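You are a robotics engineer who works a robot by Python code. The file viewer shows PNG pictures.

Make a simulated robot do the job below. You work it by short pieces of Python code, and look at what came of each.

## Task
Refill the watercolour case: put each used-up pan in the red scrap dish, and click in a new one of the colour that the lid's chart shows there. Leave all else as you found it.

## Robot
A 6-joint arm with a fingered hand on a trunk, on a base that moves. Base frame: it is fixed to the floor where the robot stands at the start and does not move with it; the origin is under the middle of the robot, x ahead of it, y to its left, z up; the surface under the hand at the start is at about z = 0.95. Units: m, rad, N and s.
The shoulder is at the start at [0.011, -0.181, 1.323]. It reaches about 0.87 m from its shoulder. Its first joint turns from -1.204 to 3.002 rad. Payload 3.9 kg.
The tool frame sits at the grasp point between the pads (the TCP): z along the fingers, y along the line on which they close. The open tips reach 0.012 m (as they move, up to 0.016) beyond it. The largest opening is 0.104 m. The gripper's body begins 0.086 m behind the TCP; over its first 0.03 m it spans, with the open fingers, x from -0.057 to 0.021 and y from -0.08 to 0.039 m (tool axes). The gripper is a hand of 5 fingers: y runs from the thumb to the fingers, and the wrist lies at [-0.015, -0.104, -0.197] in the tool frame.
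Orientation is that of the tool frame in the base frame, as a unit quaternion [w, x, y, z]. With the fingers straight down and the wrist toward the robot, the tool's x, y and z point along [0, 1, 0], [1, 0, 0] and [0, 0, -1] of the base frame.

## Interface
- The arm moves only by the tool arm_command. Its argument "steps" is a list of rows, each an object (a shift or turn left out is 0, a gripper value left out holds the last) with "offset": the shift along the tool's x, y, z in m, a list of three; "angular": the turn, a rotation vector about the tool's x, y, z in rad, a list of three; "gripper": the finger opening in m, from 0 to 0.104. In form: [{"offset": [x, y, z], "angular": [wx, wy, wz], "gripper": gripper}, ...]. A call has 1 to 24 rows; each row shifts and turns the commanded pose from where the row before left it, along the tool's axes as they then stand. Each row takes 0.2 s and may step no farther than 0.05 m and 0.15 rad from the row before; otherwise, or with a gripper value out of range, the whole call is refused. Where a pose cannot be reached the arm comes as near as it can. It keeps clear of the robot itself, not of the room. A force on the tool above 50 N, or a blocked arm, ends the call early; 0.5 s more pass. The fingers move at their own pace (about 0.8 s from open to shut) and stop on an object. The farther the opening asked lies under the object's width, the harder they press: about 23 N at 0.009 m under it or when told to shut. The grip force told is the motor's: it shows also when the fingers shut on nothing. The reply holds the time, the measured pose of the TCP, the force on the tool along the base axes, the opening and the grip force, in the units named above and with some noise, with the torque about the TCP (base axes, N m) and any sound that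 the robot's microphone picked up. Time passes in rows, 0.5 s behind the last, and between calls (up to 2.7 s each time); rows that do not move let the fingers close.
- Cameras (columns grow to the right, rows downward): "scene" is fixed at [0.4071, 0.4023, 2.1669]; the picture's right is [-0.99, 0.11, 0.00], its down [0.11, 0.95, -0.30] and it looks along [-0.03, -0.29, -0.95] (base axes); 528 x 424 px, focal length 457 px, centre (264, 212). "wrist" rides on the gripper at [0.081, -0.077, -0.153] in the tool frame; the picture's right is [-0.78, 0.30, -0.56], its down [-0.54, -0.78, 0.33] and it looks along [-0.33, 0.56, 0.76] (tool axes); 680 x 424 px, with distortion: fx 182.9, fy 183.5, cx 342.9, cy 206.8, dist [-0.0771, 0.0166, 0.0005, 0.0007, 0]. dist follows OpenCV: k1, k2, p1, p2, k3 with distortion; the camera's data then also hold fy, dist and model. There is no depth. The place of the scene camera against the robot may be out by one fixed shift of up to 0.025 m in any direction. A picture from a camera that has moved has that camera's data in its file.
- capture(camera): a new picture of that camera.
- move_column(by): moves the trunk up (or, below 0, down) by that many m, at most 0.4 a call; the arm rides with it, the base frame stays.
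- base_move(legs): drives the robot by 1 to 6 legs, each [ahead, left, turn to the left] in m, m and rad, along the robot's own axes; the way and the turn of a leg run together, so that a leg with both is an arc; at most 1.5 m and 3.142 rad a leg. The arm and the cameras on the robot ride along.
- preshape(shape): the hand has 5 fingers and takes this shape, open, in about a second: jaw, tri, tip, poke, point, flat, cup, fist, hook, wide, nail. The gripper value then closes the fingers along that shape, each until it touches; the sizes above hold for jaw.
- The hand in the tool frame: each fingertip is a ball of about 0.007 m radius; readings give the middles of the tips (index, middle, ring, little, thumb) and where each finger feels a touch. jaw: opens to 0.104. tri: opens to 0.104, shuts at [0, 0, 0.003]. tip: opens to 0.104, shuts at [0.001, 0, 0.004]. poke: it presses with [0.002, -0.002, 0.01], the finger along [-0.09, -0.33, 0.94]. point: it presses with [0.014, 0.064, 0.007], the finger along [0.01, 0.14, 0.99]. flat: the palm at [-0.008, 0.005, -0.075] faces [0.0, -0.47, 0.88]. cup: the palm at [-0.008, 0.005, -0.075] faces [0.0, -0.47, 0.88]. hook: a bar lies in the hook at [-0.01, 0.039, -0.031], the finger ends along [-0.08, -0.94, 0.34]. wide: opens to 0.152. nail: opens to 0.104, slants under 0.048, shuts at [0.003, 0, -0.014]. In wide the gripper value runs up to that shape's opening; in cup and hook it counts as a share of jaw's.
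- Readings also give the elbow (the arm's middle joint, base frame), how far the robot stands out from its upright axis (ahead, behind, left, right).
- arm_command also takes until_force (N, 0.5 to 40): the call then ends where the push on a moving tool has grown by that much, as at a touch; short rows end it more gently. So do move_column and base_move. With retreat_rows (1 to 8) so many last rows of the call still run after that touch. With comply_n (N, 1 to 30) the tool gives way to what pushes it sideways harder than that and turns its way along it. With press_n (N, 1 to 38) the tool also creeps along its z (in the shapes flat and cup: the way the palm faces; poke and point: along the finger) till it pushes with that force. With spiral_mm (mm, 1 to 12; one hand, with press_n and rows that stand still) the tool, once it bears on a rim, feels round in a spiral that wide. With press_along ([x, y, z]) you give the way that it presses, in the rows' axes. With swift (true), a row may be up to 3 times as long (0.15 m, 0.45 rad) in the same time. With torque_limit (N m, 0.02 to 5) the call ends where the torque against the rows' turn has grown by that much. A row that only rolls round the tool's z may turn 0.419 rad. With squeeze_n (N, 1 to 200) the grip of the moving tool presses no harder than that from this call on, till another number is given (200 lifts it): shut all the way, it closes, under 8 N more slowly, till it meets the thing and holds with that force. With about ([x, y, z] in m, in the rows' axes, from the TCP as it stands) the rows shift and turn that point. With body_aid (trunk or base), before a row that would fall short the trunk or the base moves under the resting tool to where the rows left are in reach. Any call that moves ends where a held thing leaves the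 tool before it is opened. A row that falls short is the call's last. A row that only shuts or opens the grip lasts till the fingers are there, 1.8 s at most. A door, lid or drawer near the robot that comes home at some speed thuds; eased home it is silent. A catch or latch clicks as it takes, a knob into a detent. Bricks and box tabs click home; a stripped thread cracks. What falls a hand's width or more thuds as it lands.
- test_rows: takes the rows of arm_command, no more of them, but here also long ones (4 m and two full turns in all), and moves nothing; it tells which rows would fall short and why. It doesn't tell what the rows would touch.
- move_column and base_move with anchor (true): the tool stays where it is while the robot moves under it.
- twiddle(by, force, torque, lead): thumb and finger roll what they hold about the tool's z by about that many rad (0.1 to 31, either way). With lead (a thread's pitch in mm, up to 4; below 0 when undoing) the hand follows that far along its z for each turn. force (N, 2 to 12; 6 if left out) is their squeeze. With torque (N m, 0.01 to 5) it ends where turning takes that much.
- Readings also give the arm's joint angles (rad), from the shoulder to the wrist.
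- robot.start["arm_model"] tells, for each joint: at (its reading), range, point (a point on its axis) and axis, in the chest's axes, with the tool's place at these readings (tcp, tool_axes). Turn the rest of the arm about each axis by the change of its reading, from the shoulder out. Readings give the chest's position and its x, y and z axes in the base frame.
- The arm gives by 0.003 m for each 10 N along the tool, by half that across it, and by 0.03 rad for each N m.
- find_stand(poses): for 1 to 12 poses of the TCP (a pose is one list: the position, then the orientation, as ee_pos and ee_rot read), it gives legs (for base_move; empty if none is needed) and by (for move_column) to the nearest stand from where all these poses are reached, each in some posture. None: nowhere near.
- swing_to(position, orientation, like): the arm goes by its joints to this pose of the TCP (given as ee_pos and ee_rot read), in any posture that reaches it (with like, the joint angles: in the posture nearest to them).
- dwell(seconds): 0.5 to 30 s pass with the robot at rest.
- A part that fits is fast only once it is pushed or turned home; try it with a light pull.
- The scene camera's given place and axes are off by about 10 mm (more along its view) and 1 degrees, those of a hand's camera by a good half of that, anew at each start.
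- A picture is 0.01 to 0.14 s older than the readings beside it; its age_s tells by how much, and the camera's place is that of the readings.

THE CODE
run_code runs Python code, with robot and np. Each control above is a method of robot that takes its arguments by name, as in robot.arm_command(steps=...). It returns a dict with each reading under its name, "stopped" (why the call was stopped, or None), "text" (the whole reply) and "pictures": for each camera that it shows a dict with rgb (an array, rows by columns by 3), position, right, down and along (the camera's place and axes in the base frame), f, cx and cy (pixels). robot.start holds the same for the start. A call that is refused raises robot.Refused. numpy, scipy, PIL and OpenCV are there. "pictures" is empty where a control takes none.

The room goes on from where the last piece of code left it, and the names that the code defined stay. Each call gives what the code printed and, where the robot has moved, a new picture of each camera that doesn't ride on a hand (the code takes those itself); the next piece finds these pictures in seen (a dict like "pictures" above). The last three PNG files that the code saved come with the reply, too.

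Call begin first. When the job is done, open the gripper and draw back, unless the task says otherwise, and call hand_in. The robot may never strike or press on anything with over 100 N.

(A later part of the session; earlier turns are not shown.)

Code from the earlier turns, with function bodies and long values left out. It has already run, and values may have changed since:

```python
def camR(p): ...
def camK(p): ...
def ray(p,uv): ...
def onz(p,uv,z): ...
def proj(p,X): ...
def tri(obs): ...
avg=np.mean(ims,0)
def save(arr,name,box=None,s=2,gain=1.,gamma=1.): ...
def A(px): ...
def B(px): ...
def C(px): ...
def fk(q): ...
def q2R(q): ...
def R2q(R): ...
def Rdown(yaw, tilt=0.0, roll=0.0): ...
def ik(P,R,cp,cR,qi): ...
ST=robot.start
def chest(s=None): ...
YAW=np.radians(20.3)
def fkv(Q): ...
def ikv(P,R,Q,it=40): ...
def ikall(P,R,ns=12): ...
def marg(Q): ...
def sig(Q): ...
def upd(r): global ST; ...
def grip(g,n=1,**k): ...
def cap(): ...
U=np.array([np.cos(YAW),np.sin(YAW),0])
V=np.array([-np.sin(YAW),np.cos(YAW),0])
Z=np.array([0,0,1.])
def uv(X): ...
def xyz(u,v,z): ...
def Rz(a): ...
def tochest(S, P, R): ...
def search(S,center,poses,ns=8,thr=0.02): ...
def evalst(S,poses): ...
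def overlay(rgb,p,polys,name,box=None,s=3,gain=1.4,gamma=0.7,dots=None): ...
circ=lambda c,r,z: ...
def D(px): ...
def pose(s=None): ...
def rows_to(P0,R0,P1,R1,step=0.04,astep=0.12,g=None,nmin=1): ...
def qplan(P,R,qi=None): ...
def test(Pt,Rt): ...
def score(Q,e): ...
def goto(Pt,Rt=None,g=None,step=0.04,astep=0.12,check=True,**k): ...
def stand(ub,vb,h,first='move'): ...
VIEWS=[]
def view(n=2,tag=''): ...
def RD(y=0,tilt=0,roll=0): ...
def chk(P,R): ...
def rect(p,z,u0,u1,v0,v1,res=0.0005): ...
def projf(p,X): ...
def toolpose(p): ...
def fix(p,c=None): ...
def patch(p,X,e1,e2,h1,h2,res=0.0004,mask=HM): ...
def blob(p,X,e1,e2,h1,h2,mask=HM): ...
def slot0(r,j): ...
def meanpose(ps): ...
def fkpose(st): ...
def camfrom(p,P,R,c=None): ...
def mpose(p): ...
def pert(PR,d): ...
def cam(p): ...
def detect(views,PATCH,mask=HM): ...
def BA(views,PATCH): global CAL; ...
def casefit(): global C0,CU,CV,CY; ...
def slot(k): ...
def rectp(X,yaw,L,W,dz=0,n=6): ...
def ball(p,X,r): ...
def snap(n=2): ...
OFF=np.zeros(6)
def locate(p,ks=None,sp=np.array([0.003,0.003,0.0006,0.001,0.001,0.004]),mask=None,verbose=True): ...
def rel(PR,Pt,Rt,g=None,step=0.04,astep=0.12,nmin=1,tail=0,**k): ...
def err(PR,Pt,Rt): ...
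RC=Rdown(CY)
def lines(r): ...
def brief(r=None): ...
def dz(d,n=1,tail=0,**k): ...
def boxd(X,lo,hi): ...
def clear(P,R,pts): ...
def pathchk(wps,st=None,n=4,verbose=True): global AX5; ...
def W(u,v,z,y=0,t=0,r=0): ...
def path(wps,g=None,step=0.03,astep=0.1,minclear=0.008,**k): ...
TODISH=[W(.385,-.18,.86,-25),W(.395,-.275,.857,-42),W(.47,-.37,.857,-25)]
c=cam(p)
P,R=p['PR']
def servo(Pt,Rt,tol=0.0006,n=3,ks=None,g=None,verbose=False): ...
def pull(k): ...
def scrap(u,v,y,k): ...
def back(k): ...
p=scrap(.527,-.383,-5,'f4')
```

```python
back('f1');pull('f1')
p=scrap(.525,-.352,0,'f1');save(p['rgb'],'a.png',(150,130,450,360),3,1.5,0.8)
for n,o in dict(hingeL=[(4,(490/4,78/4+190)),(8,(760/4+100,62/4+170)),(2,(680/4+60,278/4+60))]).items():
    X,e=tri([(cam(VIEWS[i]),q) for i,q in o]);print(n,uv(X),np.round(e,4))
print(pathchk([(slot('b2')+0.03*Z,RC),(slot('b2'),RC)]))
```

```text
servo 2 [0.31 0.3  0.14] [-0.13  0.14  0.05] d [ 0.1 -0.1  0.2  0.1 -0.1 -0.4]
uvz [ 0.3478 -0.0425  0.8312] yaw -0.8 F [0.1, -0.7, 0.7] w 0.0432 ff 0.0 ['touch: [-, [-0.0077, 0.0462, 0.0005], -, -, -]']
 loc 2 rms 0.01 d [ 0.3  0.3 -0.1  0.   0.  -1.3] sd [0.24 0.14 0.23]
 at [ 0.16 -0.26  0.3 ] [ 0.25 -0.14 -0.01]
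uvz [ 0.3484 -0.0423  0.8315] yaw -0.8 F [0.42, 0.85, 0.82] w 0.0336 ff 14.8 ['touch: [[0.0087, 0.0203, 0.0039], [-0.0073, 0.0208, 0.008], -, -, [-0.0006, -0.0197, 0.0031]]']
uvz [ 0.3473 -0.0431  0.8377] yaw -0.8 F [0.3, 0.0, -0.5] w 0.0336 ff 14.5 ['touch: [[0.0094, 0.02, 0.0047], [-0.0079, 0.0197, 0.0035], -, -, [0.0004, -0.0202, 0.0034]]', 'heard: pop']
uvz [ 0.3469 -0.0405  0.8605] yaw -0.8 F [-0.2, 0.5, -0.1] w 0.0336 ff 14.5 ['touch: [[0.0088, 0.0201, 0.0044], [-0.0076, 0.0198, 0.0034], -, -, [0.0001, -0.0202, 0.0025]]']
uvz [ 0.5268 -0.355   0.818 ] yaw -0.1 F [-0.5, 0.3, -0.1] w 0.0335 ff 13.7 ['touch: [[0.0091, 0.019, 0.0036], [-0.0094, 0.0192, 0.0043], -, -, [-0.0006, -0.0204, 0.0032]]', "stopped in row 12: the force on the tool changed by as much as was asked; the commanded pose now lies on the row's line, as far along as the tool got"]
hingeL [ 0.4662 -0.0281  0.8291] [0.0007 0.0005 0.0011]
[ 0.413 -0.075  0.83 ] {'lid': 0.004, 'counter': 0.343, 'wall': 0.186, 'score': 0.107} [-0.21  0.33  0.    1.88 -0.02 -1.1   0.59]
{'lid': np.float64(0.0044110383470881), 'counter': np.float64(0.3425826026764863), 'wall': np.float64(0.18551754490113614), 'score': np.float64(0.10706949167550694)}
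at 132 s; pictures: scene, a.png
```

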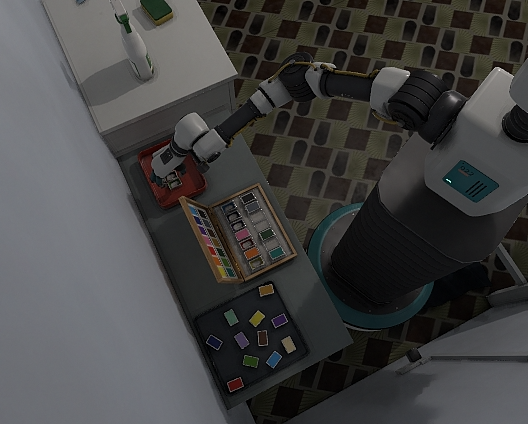

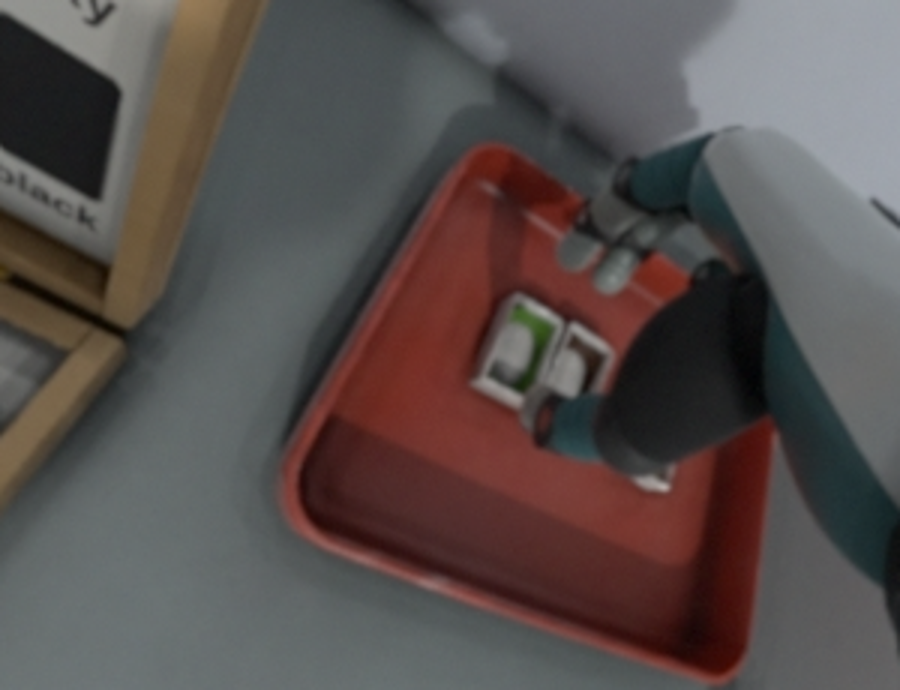

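```python
def back(k):
    mid=[W(.40,-.21,.858,-20)] if int(k[1])>=5 else [TODISH[0]]
    path(TODISH[:0:-1]+mid+[(slot(k)+0.028*Z-(0.008*CU if k[0]=='b' else 0),RC),(slot(k)+0.016*Z+0.0003*CU,RC)])
def scrap(u,v,y,k):
    pre=[(slot(k)+0.03*Z-0.015*CU,RC)] if k[0]=='b' else []
    path(pre+(TODISH if int(k[1])<5 else [W(.40,-.21,.858,-20)]+TODISH[1:])+[W(u,v,.855,y),W(u,v,.84,y)])
    r=dz(-0.026,13,until_force=2.0);brief()
    dz(0.001);grip(0.044,1)
    P,R=pose();goto(np.r_[P[:2],0.857]);p=snap();return p
back('b2');brief();pull('b2')
p=snap();locate(p);save(p['rgb'],'b.png',(200,120,450,340),4,1.5,0.8)
p=scrap(.478,-.425,-10,'b2');save(p['rgb'],'a.png',(150,130,450,360),3,1.5,0.8)
```

```text
uvz [ 0.4137 -0.0766  0.8452] yaw -0.8 F [0.7, -0.1, 0.0] w 0.0435 ff 0.2 []
 servo 3 [-0.14  0.27  0.26] [-0.13 -0.01 -0.03] d [ 0.1 -0.3 -0.2  0.5 -0.2  0.7]
uvz [ 0.4135 -0.0748  0.8302] yaw -0.9 F [-0.3, 0.4, 0.5] w 0.0435 ff 0.1 []
 loc 11 rms 0.06 d [ 0.  -0.6  0.3 -0.4 -0.2  1.4] sd [0.1  0.06 0.1 ]
 at [0.47 0.96 0.52] [ 0.33  0.17 -0.01]
uvz [ 0.4126 -0.0744  0.8306] yaw -0.9 F [1.56, 0.32, 0.21] w 0.0341 ff 15.4 ['touch: [[0.0093, 0.0213, 0.0045], [-0.007, 0.0224, 0.007], -, -, [0.0001, -0.019, 0.0022]]']
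uvz [ 0.4121 -0.0742  0.8374] yaw -1.1 F [-0.3, 0.1, -0.1] w 0.0341 ff 15.7 ['touch: [[0.0095, 0.021, 0.0048], [-0.0075, 0.0207, 0.0046], -, -, [-0.0001, -0.0194, 0.0037]]', 'heard: pop']
uvz [ 0.4124 -0.0761  0.8596] yaw -1.1 F [-0.4, -0.1, -0.4] w 0.0341 ff 15.2 ['touch: [[0.0091, 0.0207, 0.0039], [-0.0077, 0.0212, 0.0046], -, -, [0.0, -0.0192, 0.003]]']
 loc 9 rms 0.06 d [-0.1  0.1 -0.2  0.3 -0.1  1.7] sd [0.1  0.06 0.11]
uvz [ 0.4806 -0.4225  0.8287] yaw -9.7 F [-0.2, -0.4, 1.2] w 0.0341 ff 15.2 ['touch: [[0.0093, 0.0194, 0.0047], [-0.0089, 0.0211, 0.0038], -, -, [0.0004, -0.0195, 0.0038]]', "stopped in row 7: the force on the tool changed by as much as was asked; the commanded pose now lies on the row's line, as far along as the tool got"]
at 155 s; pictures: scene, b.png, a.png
```

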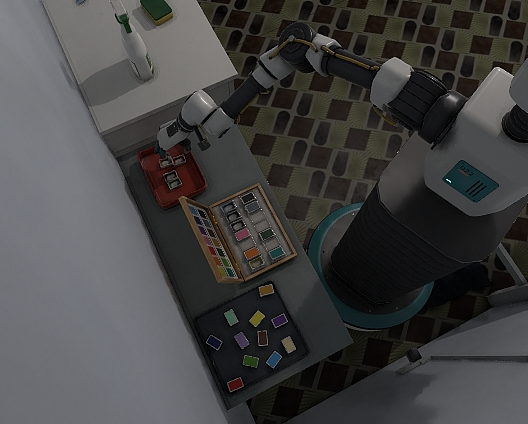

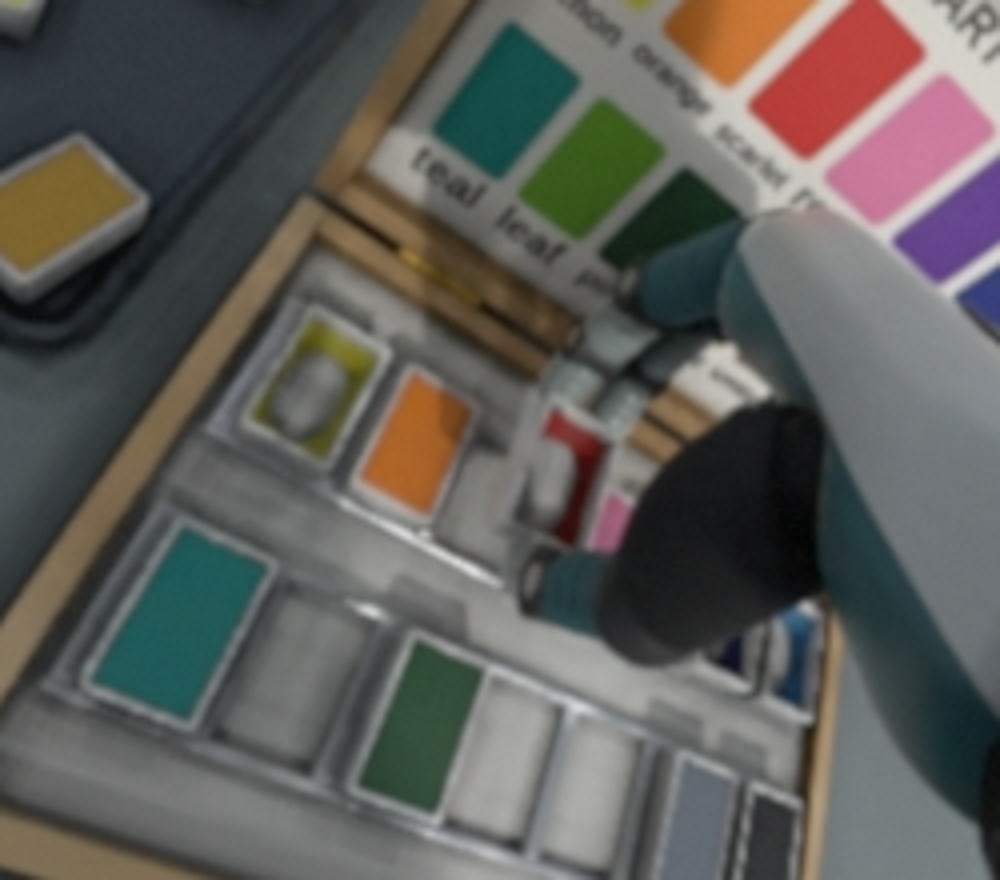

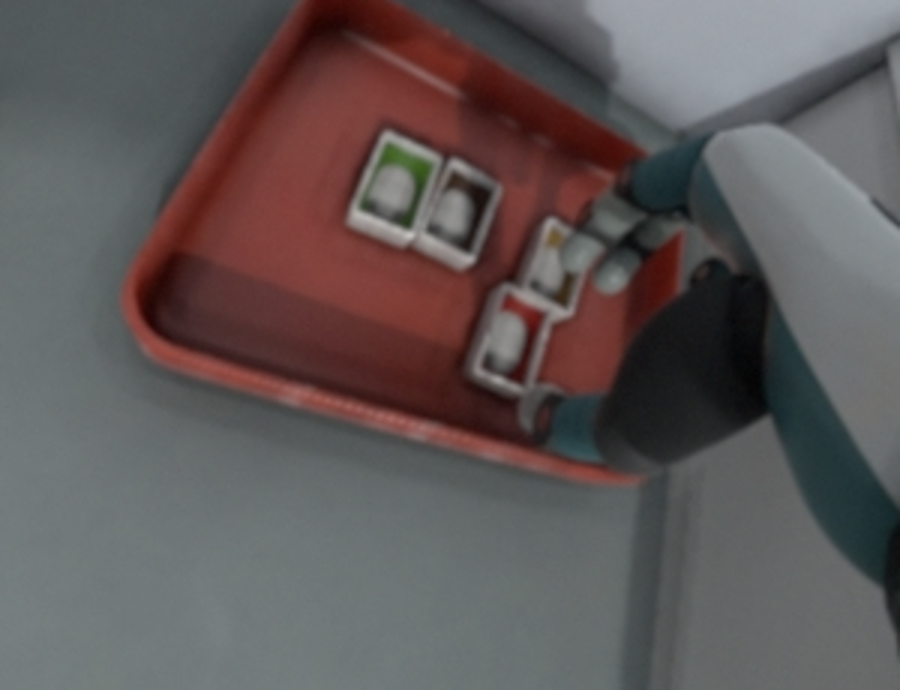

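```python
back('b0');pull('b0')
p=scrap(.478,-.39,-10,'b0')
back('b4');pull('b4')
p=scrap(.48,-.357,-5,'b4');save(p['rgb'],'a.png',(150,130,450,360),3,1.5,0.8)
save(rect(cam(p),0.818,0.40,0.62,-0.52,-0.27,0.0004),'b.png',None,1,1.5,0.8)
```

```text
servo 2 [ 0.18 -0.36  1.34] [ 0.35 -0.01  0.1 ] d [ 1.1 -0.2  0.4  0.2 -0.3 -0.9]
uvz [ 0.4136 -0.0102  0.8295] yaw -1.2 F [0.1, -0.7, -0.9] w 0.0435 ff 0.1 []
 loc 5 rms 0.05 d [ 0.2  0.6  0.7 -0.1 -0.4 -1.4] sd [0.19 0.15 0.12]
 at [-1.01  0.65  0.2 ] [ 0.19  0.43 -0.44]
uvz [ 0.4142 -0.0107  0.8308] yaw -1.2 F [1.13, -0.01, 0.63] w 0.0342 ff 15.7 ['touch: [[0.0093, 0.0209, 0.0036], [-0.0069, 0.0224, 0.0083], -, -, [-0.0003, -0.0192, 0.0034]]']
uvz [ 0.4142 -0.0096  0.8379] yaw -1.1 F [-0.6, 0.0, 0.1] w 0.0343 ff 15.3 ['touch: [[0.0088, 0.0199, 0.0038], [-0.0086, 0.0216, 0.0042], -, -, [0.0004, -0.0196, 0.0024]]', 'heard: pop']
uvz [ 0.4141 -0.011   0.8589] yaw -1.1 F [0.0, 0.4, -0.1] w 0.0338 ff 15.4 ['touch: [[0.0092, 0.0216, 0.0033], [-0.009, 0.0202, 0.0042], -, -, [0.0007, -0.0198, 0.0034]]']
uvz [ 0.4792 -0.39    0.8269] yaw -9.7 F [0.2, 0.4, -0.4] w 0.0346 ff 15.7 ['touch: [[0.0085, 0.0201, 0.0036], [-0.0086, 0.0201, 0.0037], -, -, [-0.0003, -0.02, 0.0031]]', "stopped in row 9: the force on the tool changed by as much as was asked; the commanded pose now lies on the row's line, as far along as the tool got"]
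 servo 1 [-0.34  0.04 -0.84] [-0.08 -0.2  -0.1 ] d [ 0.  -0.3  0.3  1.1  0.8 -0.3]
uvz [ 0.4122 -0.1366  0.8306] yaw -1.0 F [-0.5, -0.1, -0.2] w 0.0448 ff 0.0 []
 loc 12 rms 0.05 d [ 1.1 -0.4 -0.2  1.   0.9  1.3] sd [0.07 0.05 0.09]
 at [-1.28 -0.82  0.35] [-0.08 -0.18 -0.14]
uvz [ 0.4123 -0.1366  0.8311] yaw -0.9 F [0.22, 0.15, 0.42] w 0.0335 ff 14.7 ['touch: [[0.0089, 0.0205, 0.005], [-0.0071, 0.0211, 0.0081], -, -, [0.0002, -0.0202, 0.0027]]']
uvz [ 0.4144 -0.1378  0.8383] yaw -1.0 F [0.0, 0.4, 0.1] w 0.0333 ff 13.8 ['touch: [[0.0087, 0.02, 0.0042], [-0.0096, 0.0204, 0.0042], -, -, [-0.0005, -0.0197, 0.0026]]', 'heard: pop']
uvz [ 0.4143 -0.1381  0.8588] yaw -0.9 F [0.5, 0.6, -0.1] w 0.0333 ff 14.0 ['touch: [[0.0082, 0.0196, 0.0041], [-0.009, 0.0198, 0.0036], -, -, [-0.0002, -0.0202, 0.0029]]']
uvz [ 0.4786 -0.3565  0.8314] yaw -5.2 F [-0.3, 0.1, 0.8] w 0.0333 ff 14.1 ['touch: [[0.0095, 0.0199, 0.0046], [-0.0089, 0.0195, 0.0039], -, -, [0.0005, -0.0202, 0.0037]]', "stopped in row 8: the force on the tool changed by as much as was asked; the commanded pose now lies on the row's line, as far along as the tool got"]
at 199 s; pictures: scene, a.png, b.png
```

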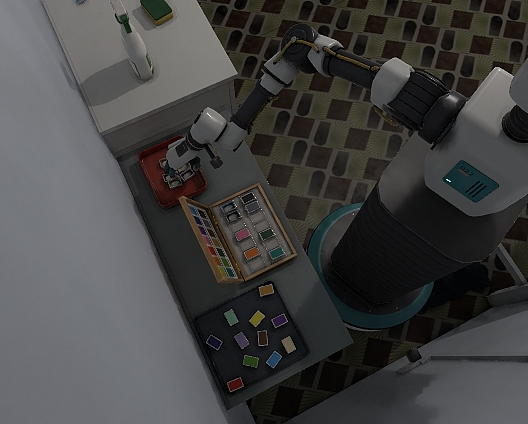

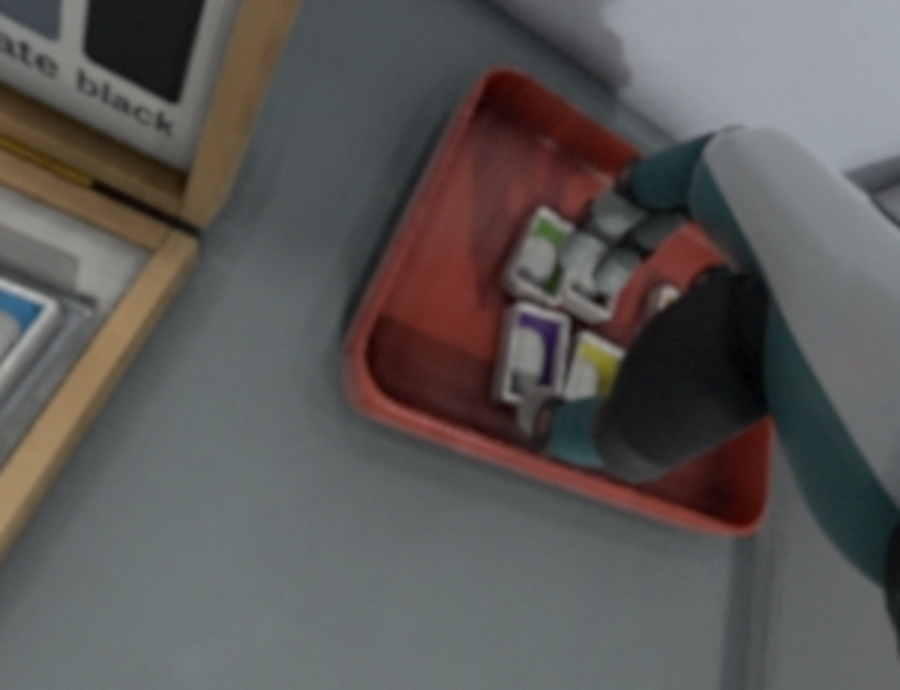

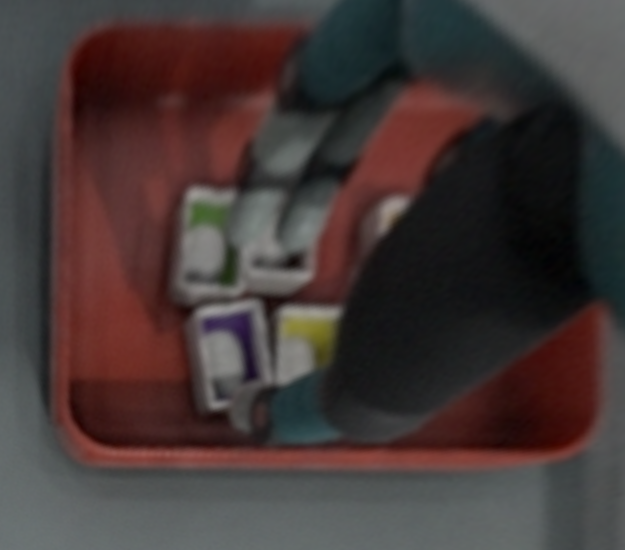

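```python
back('b5');pull('b5')
p=scrap(.533,-.323,3,'b5')
back('b6');pull('b6')
p=scrap(.482,-.323,0,'b6')
path([W(.47,-.37,.857,-20),W(.48,-.42,.875,-20)]);p=snap()
save(p['rgb'],'a.png',(100,80,450,360),3,1.5,0.8)
```

```text
servo 2 [-0.26  0.28  0.56] [-0.22 -0.19  0.08] d [-0.2  0.2  0.7 -0.3 -0.4 -0.5]
uvz [ 0.4123 -0.1716  0.8305] yaw -1.2 F [0.0, 0.4, -0.7] w 0.0437 ff 0.0 []
 loc 10 rms 0.07 d [-0.   0.3  0.2 -0.2  0.2 -0.2] sd [0.08 0.06 0.1 ]
 at [0.2  0.14 1.22] [ 0.21  0.   -0.41]
uvz [ 0.4122 -0.1704  0.8304] yaw -1.3 F [0.94, 0.45, -0.07] w 0.034 ff 16.0 ['touch: [[0.0088, 0.02, 0.0043], [-0.0066, 0.0207, 0.0074], -, -, [-0.0006, -0.0212, 0.0024]]']
uvz [ 0.412  -0.1701  0.8387] yaw -1.2 F [-0.2, -0.5, -0.4] w 0.0344 ff 17.2 ['touch: [[0.0089, 0.019, 0.0042], [-0.0094, 0.0184, 0.0043], -, -, [0.0004, -0.0211, 0.004]]', 'heard: pop']
uvz [ 0.4119 -0.171   0.8617] yaw -1.2 F [0.1, 0.6, -0.1] w 0.0332 ff 14.9 ['touch: [[0.0094, 0.0185, 0.0038], [-0.0084, 0.0192, 0.0049], -, -, [-0.0004, -0.0207, 0.0034]]']
uvz [ 0.5339 -0.3232  0.8174] yaw 3.1 F [0.3, 0.9, -0.3] w 0.0342 ff 15.8 ['touch: [[0.0084, 0.0193, 0.0032], [-0.0089, 0.019, 0.0041], -, -, [0.0005, -0.0209, 0.0029]]', "stopped in row 13: the force on the tool changed by as much as was asked; the commanded pose now lies on the row's line, as far along as the tool got"]
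 servo 1 [-0.26  0.07  0.59] [ 0.11 -0.05  0.28] d [-0.7 -0.3  0.2 -0.2  0.  -0.3]
uvz [ 0.4111 -0.2014  0.8307] yaw -0.5 F [0.3, 0.8, -1.1] w 0.0439 ff 0.0 []
 loc 7 rms 0.06 d [ 0.1 -0.4  0.5 -0.   0.2 -1.2] sd [0.11 0.07 0.12]
 at [ 0.27 -0.33  0.53] [ 0.09 -0.03  0.27]
uvz [ 0.4112 -0.2012  0.8308] yaw -0.5 F [0.3, -0.09, 0.09] w 0.0342 ff 16.3 ['touch: [[0.0081, 0.0198, 0.0041], [-0.008, 0.0206, 0.007], -, -, [-0.0003, -0.0207, 0.0033]]']
uvz [ 0.4127 -0.202   0.8372] yaw -0.5 F [-0.4, 0.8, -1.4] w 0.0333 ff 14.0 ['touch: [[0.0093, 0.0189, 0.0044], [-0.0076, 0.0198, 0.0038], -, -, [-0.0013, -0.0207, 0.0035]]', 'heard: pop']
uvz [ 0.4127 -0.2037  0.8589] yaw -0.5 F [1.2, 0.4, -0.6] w 0.0351 ff 17.7 ['touch: [[0.0084, 0.0193, 0.0043], [-0.0089, 0.0192, 0.004], -, -, [0.0, -0.0215, 0.0024]]']
uvz [ 0.4806 -0.3228  0.8222] yaw -0.3 F [-0.3, 0.1, -0.4] w 0.0342 ff 16.1 ['touch: [[0.009, 0.0197, 0.0036], [-0.0091, 0.0199, 0.0039], -, -, [0.0, -0.0205, 0.003]]', "stopped in row 11: the force on the tool changed by as much as was asked; the commanded pose now lies on the row's line, as far along as the tool got"]
at 247 s; pictures: scene, a.png
```

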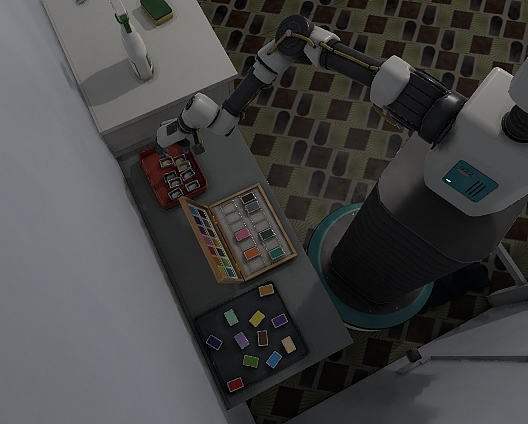

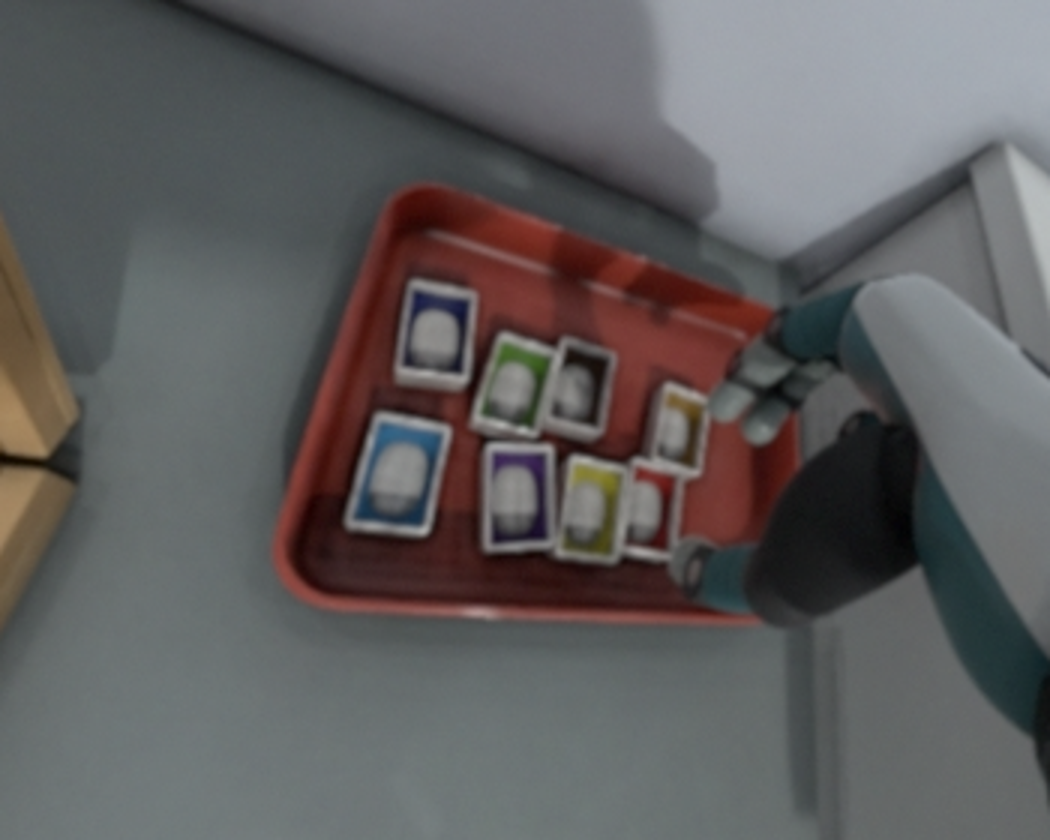

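```python
path(TODISH[::-1]);p=view();locate(p);save(p['rgb'],'a.png',(40,150,400,400),4,1.5,0.8)
HOME=W(.385,-.04,.87,0)
path([HOME]);p=snap();locate(p)
stand(-0.035,0.10,56,first='move');brief();print(ST['joint angles'])
TV=[];p=snap();TV.append(p);save(p['rgb'],'b.png',None,2,1.4,0.8)
```

```text
loc 8 rms 0.07 d [ 0.3 -0.2  0.2 -0.1 -0.5  1.8] sd [0.1  0.05 0.12]
 loc 7 rms 0.04 d [ 0.6  0.4 -0.2  0.1  0.  -2.3] sd [0.17 0.12 0.16]
base [-0.036  0.089] 56.5 None
uvz [0.4284 0.2314 0.872 ] yaw 33.4 F [0.2, -0.4, -0.7] w 0.0447 ff 0.1 []
[-0.223, 0.206, 0.0, 2.08, -0.099, -1.274, 0.508]
at 260 s; pictures: scene, a.png, b.png
```

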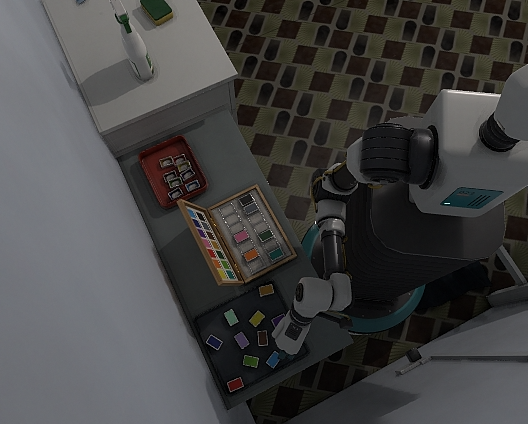

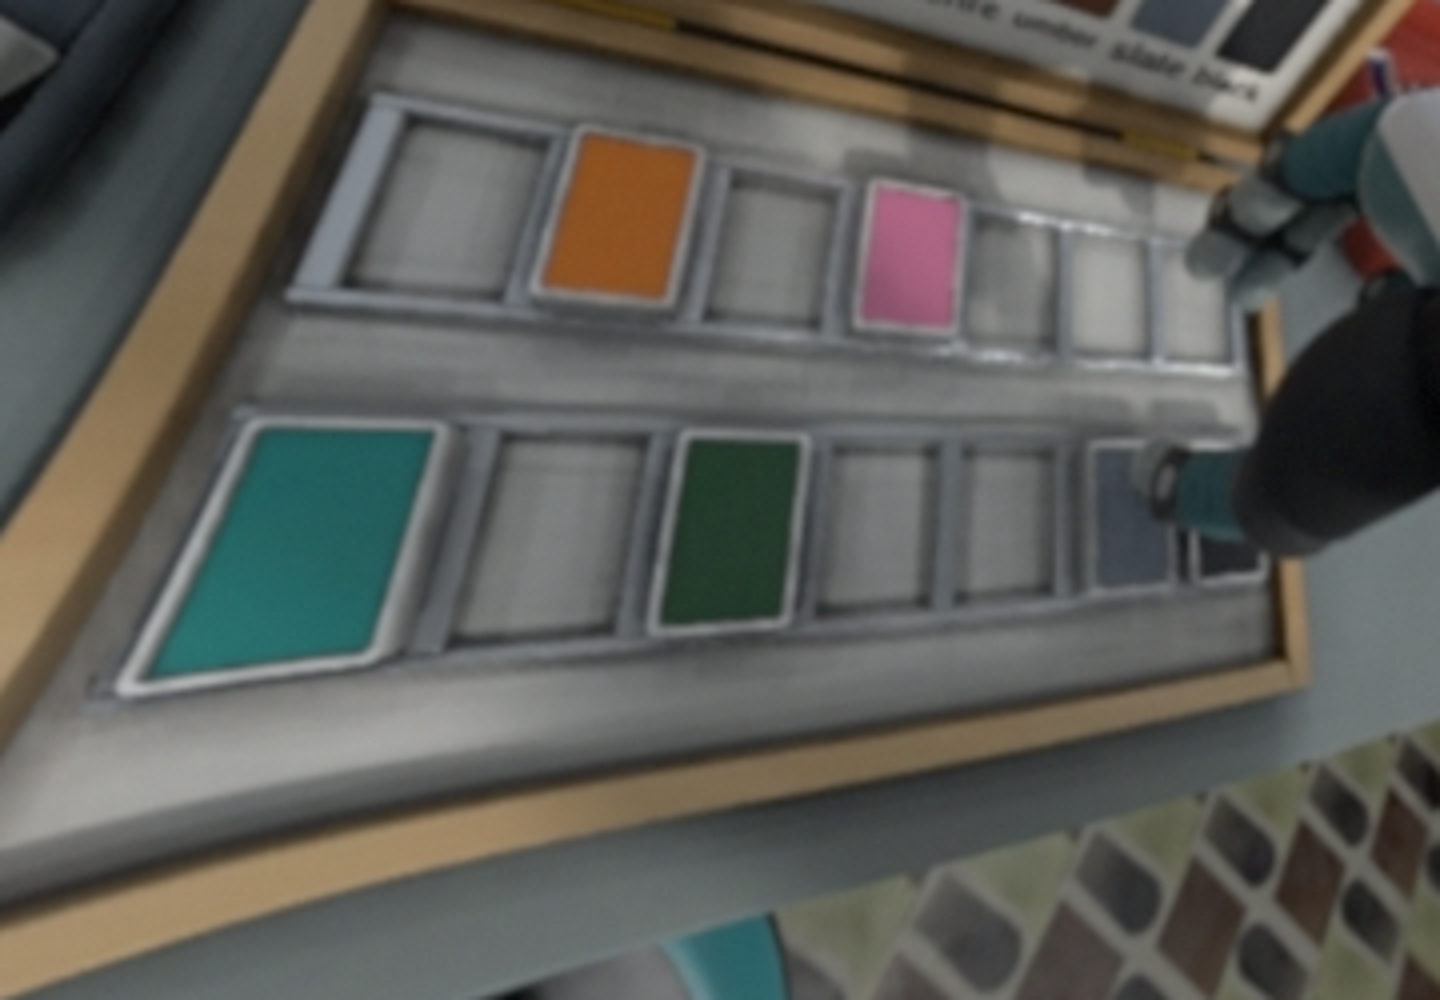

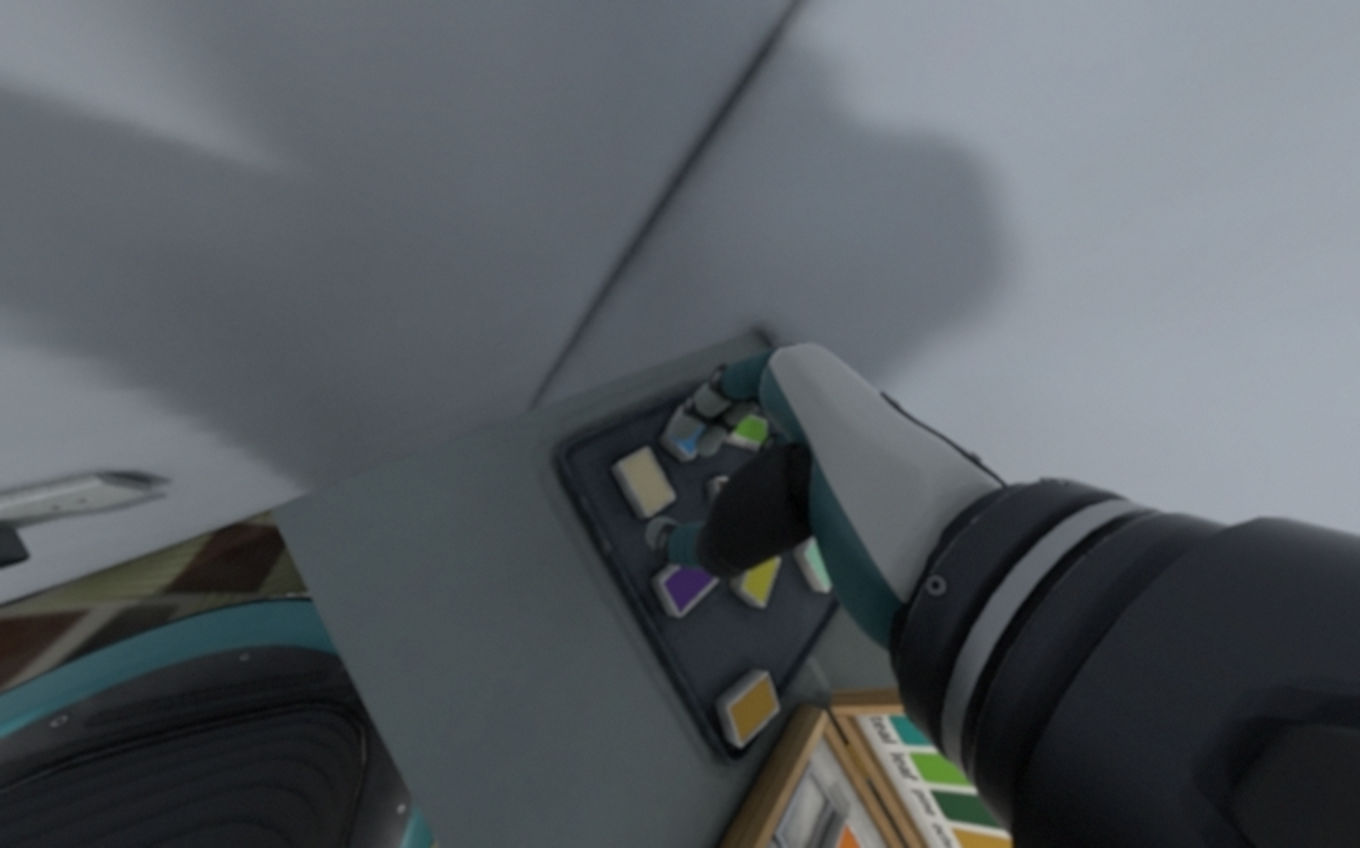

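```python
for w_ in [W(.46,.20,.86,0),W(.50,.16,.86,-25),W(.55,.14,.86,-30),W(.47,.10,.86,-25)]:
    path([w_]);p=snap();TV.append(p);brief()
    locate(p,['ochre','mint','yellow','violet','green','lblue','red','cb0','cb1','ct0','ct1'])
save(TV[3]['rgb'],'a.png',(40,20,440,380),3,1.5,0.8)
save(np.hstack([rect(cam(p),0.8183,0.38,0.68,0.02,0.32,0.0004) for p in (TV[2],TV[4])]),'b.png',None,1,1.6,0.8)
s2=np.mean([robot.capture(camera='scene')['pictures']['scene']['rgb'].astype(float) for i in range(3)],0)
save(np.hstack([avg[120:400,120:320],s2[120:400,120:320]]),'c.png',None,3.5,1.5,0.8)
```

```text
uvz [0.4597 0.199  0.86  ] yaw -0.1 F [-0.7, -0.6, 0.9] w 0.0447 ff 0.1 []
 loc 2 rms 0.01 d [ 1.3 -0.7  0.2 -0.  -0.  -0.1] sd [0.27 0.25 0.3 ]
uvz [0.4983 0.1599 0.8601] yaw -24.9 F [-0.7, 0.1, 0.1] w 0.0447 ff 0.1 []
few landmarks ['violet']
uvz [0.5537 0.1384 0.8594] yaw -30.0 F [-0.3, -0.6, -0.1] w 0.0447 ff 0.0 []
 loc 2 rms 0.09 d [ 0.4 -2.2 -0.5  0.3 -0.1  2.8] sd [0.21 0.4  0.51]
uvz [0.4693 0.099  0.8606] yaw -24.8 F [0.8, -0.6, 0.4] w 0.0447 ff 0.1 []
 loc 3 rms 0.05 d [ 0.4 -1.8  0.  -0.  -0.1  1. ] sd [0.16 0.13 0.35]
at 266 s; pictures: scene, a.png, b.png, c.png
```

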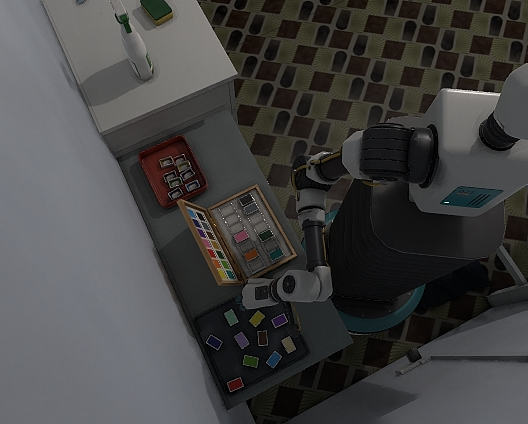

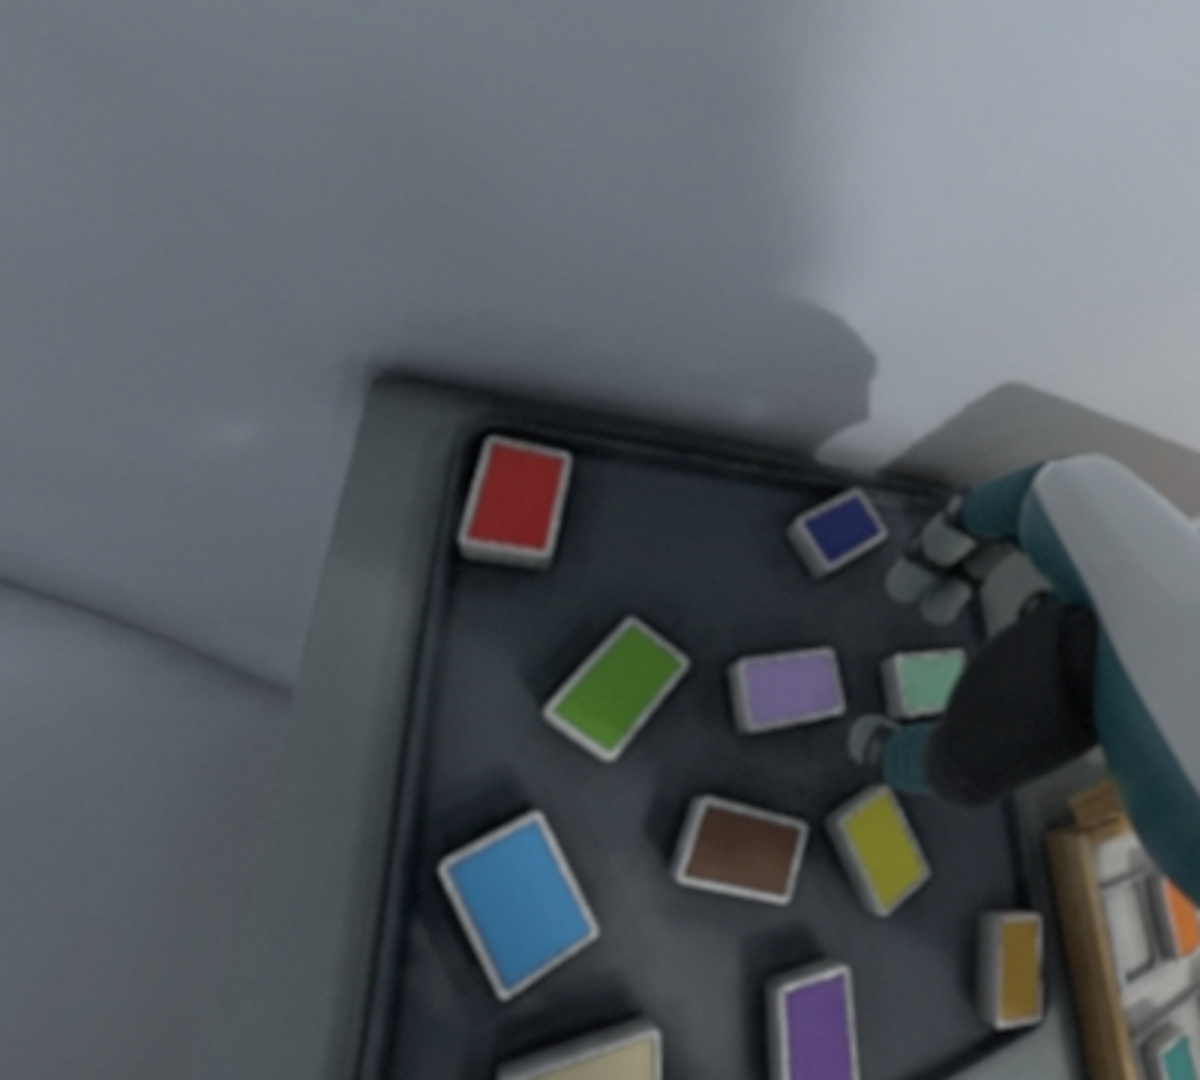

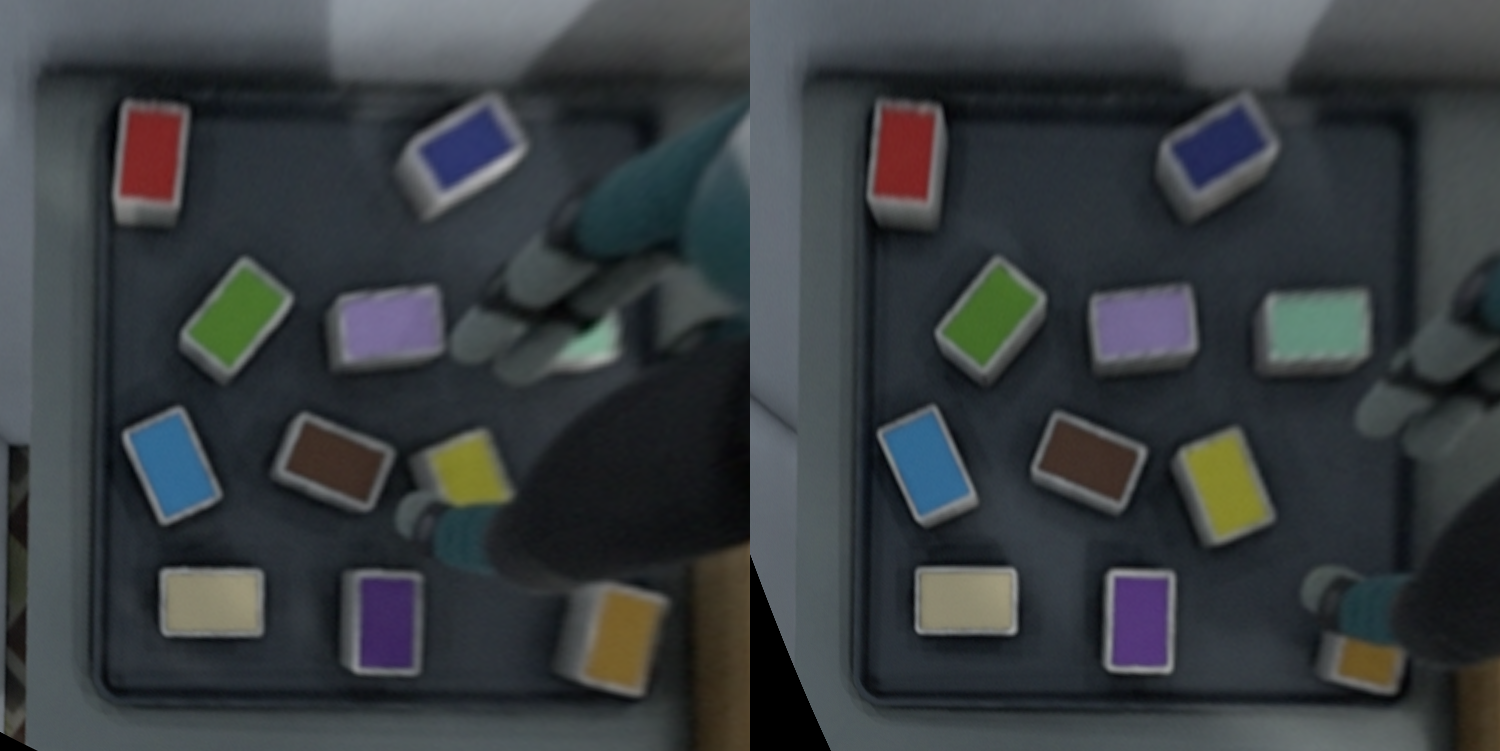

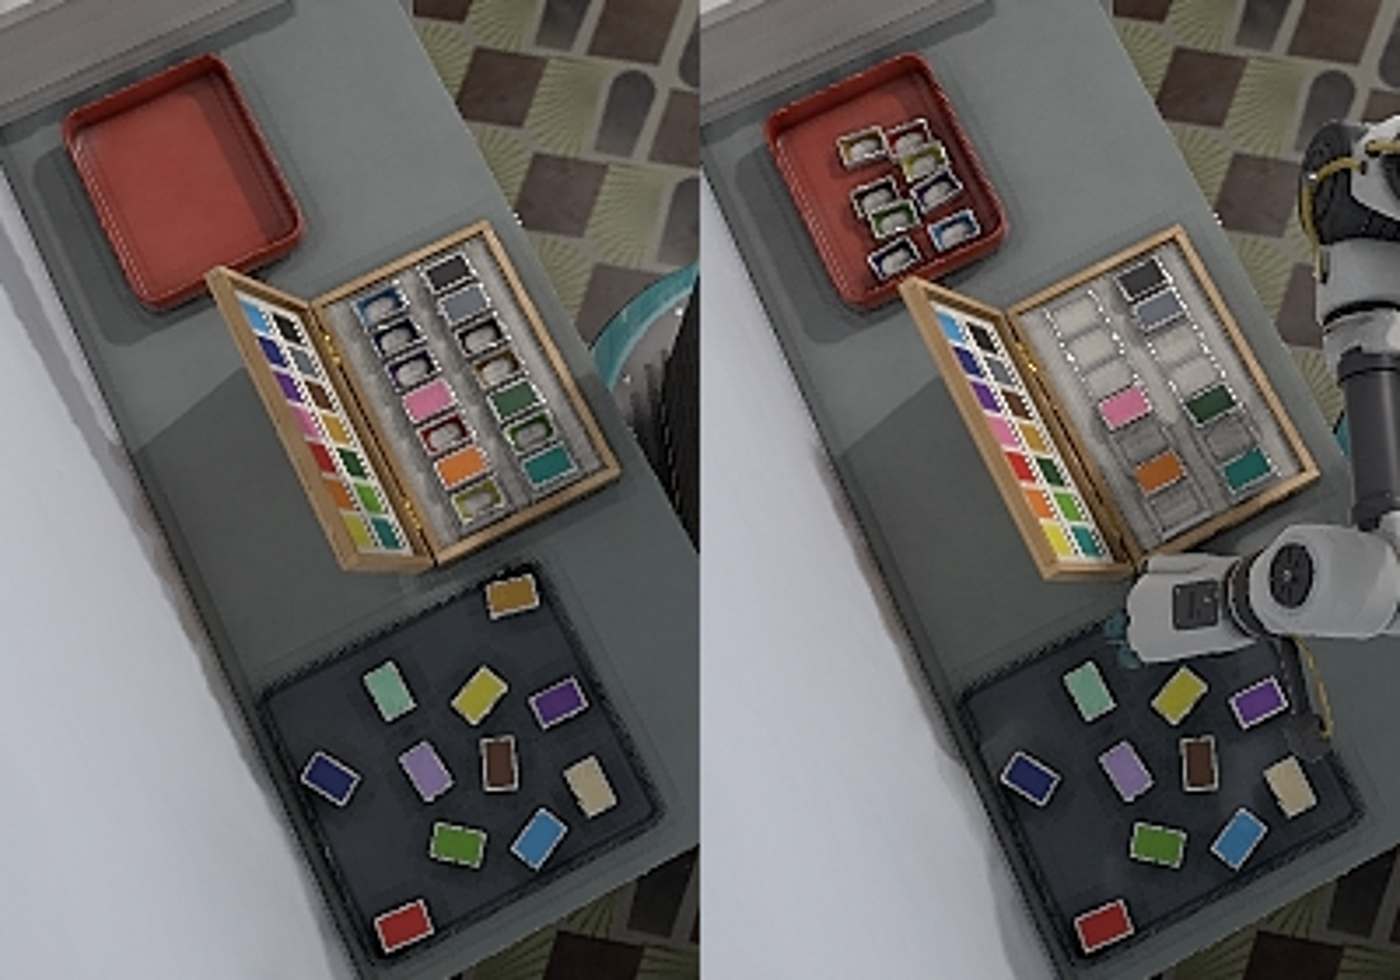

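```python
TP={}
init=dict(red=(0.619,0.258),dblue=(0.621,0.133),green=(0.554,0.225),lav=(0.551,0.162),mint=(0.550,0.093),lblue=(0.494,0.250),brown=(0.495,0.184),yellow=(0.486,0.130),beige=(0.44,0.234),violet=(0.431,0.164),ochre=(0.425,0.071))
ZT=0.8183
for p in TV: p['PR']=mpose(p)
def wrap(a): return (a+np.pi/2)%np.pi-np.pi/2
for k,(u,v) in init.items():
    o=[blob(cam(p),xyz(u,v,ZT),U,V,0.032,0.032) for p in TV];o=[b for b in o if b and 0.031<b[1][0]<0.038 and 0.018<b[1][1]<0.024]
    if o:
        ys=np.array([b[2] for b in o]);y=wrap(ys[0]+np.median(wrap(ys-ys[0])))
        TP[k]=(np.median([b[0] for b in o],0),y);print(k,len(o),uv(TP[k][0]),np.degrees(y).round(1),np.std([uv(b[0]) for b in o],0)[:2],np.degrees(wrap(ys-y)).round(1))
ims=[]
for z in (0.807,0.811,0.815):
    ims.append(np.vstack([rect(cam(p),z,0.38,0.46,0.03,0.19,0.0003) for p in (VIEWS[9],VIEWS[12],TV[1],TV[2])]))
save(np.hstack(ims),'a.png',None,1,2.2,0.8)
```

```text
red 4 [0.6184 0.2601 0.8183] -5.8 [0.0005 0.0002] [ 0.5 -0.3 -0.2  0.2]
dblue 3 [0.6211 0.1345 0.8183] -58.7 [0.0003 0.0003] [ 0.   0.1 -0.7]
green 4 [0.5538 0.2259 0.8183] -39.1 [0.0006 0.0002] [ 0.2 -0.5 -0.2  0.8]
lav 2 [0.5506 0.1643 0.8183] -83.1 [0.0005 0.0002] [-0.9  0.9]
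mint 1 [0.5504 0.0951 0.8183] -86.3 [0. 0.] [0.]
lblue 4 [0.4945 0.2516 0.8183] 24.4 [0.0005 0.0002] [ 1.3 -0.2  0.2 -0.3]
brown 2 [0.4962 0.1866 0.8183] 67.1 [0.0001 0.0002] [ 0.1 -0.1]
yellow 1 [0.4863 0.1316 0.8183] 21.4 [0. 0.] [0.]
beige 4 [0.4396 0.2357 0.8183] 89.5 [0.0006 0.0002] [-1.1 -0.1  0.1  0.3]
violet 3 [0.4314 0.1661 0.8183] -1.4 [0.0003 0.0004] [ 0.8  0.  -0.3]
ochre 3 [0.4239 0.0722 0.8183] -13.1 [0.0004 0.0002] [-1.2  0.   0.5]
at 266 s; pictures: a.png
```

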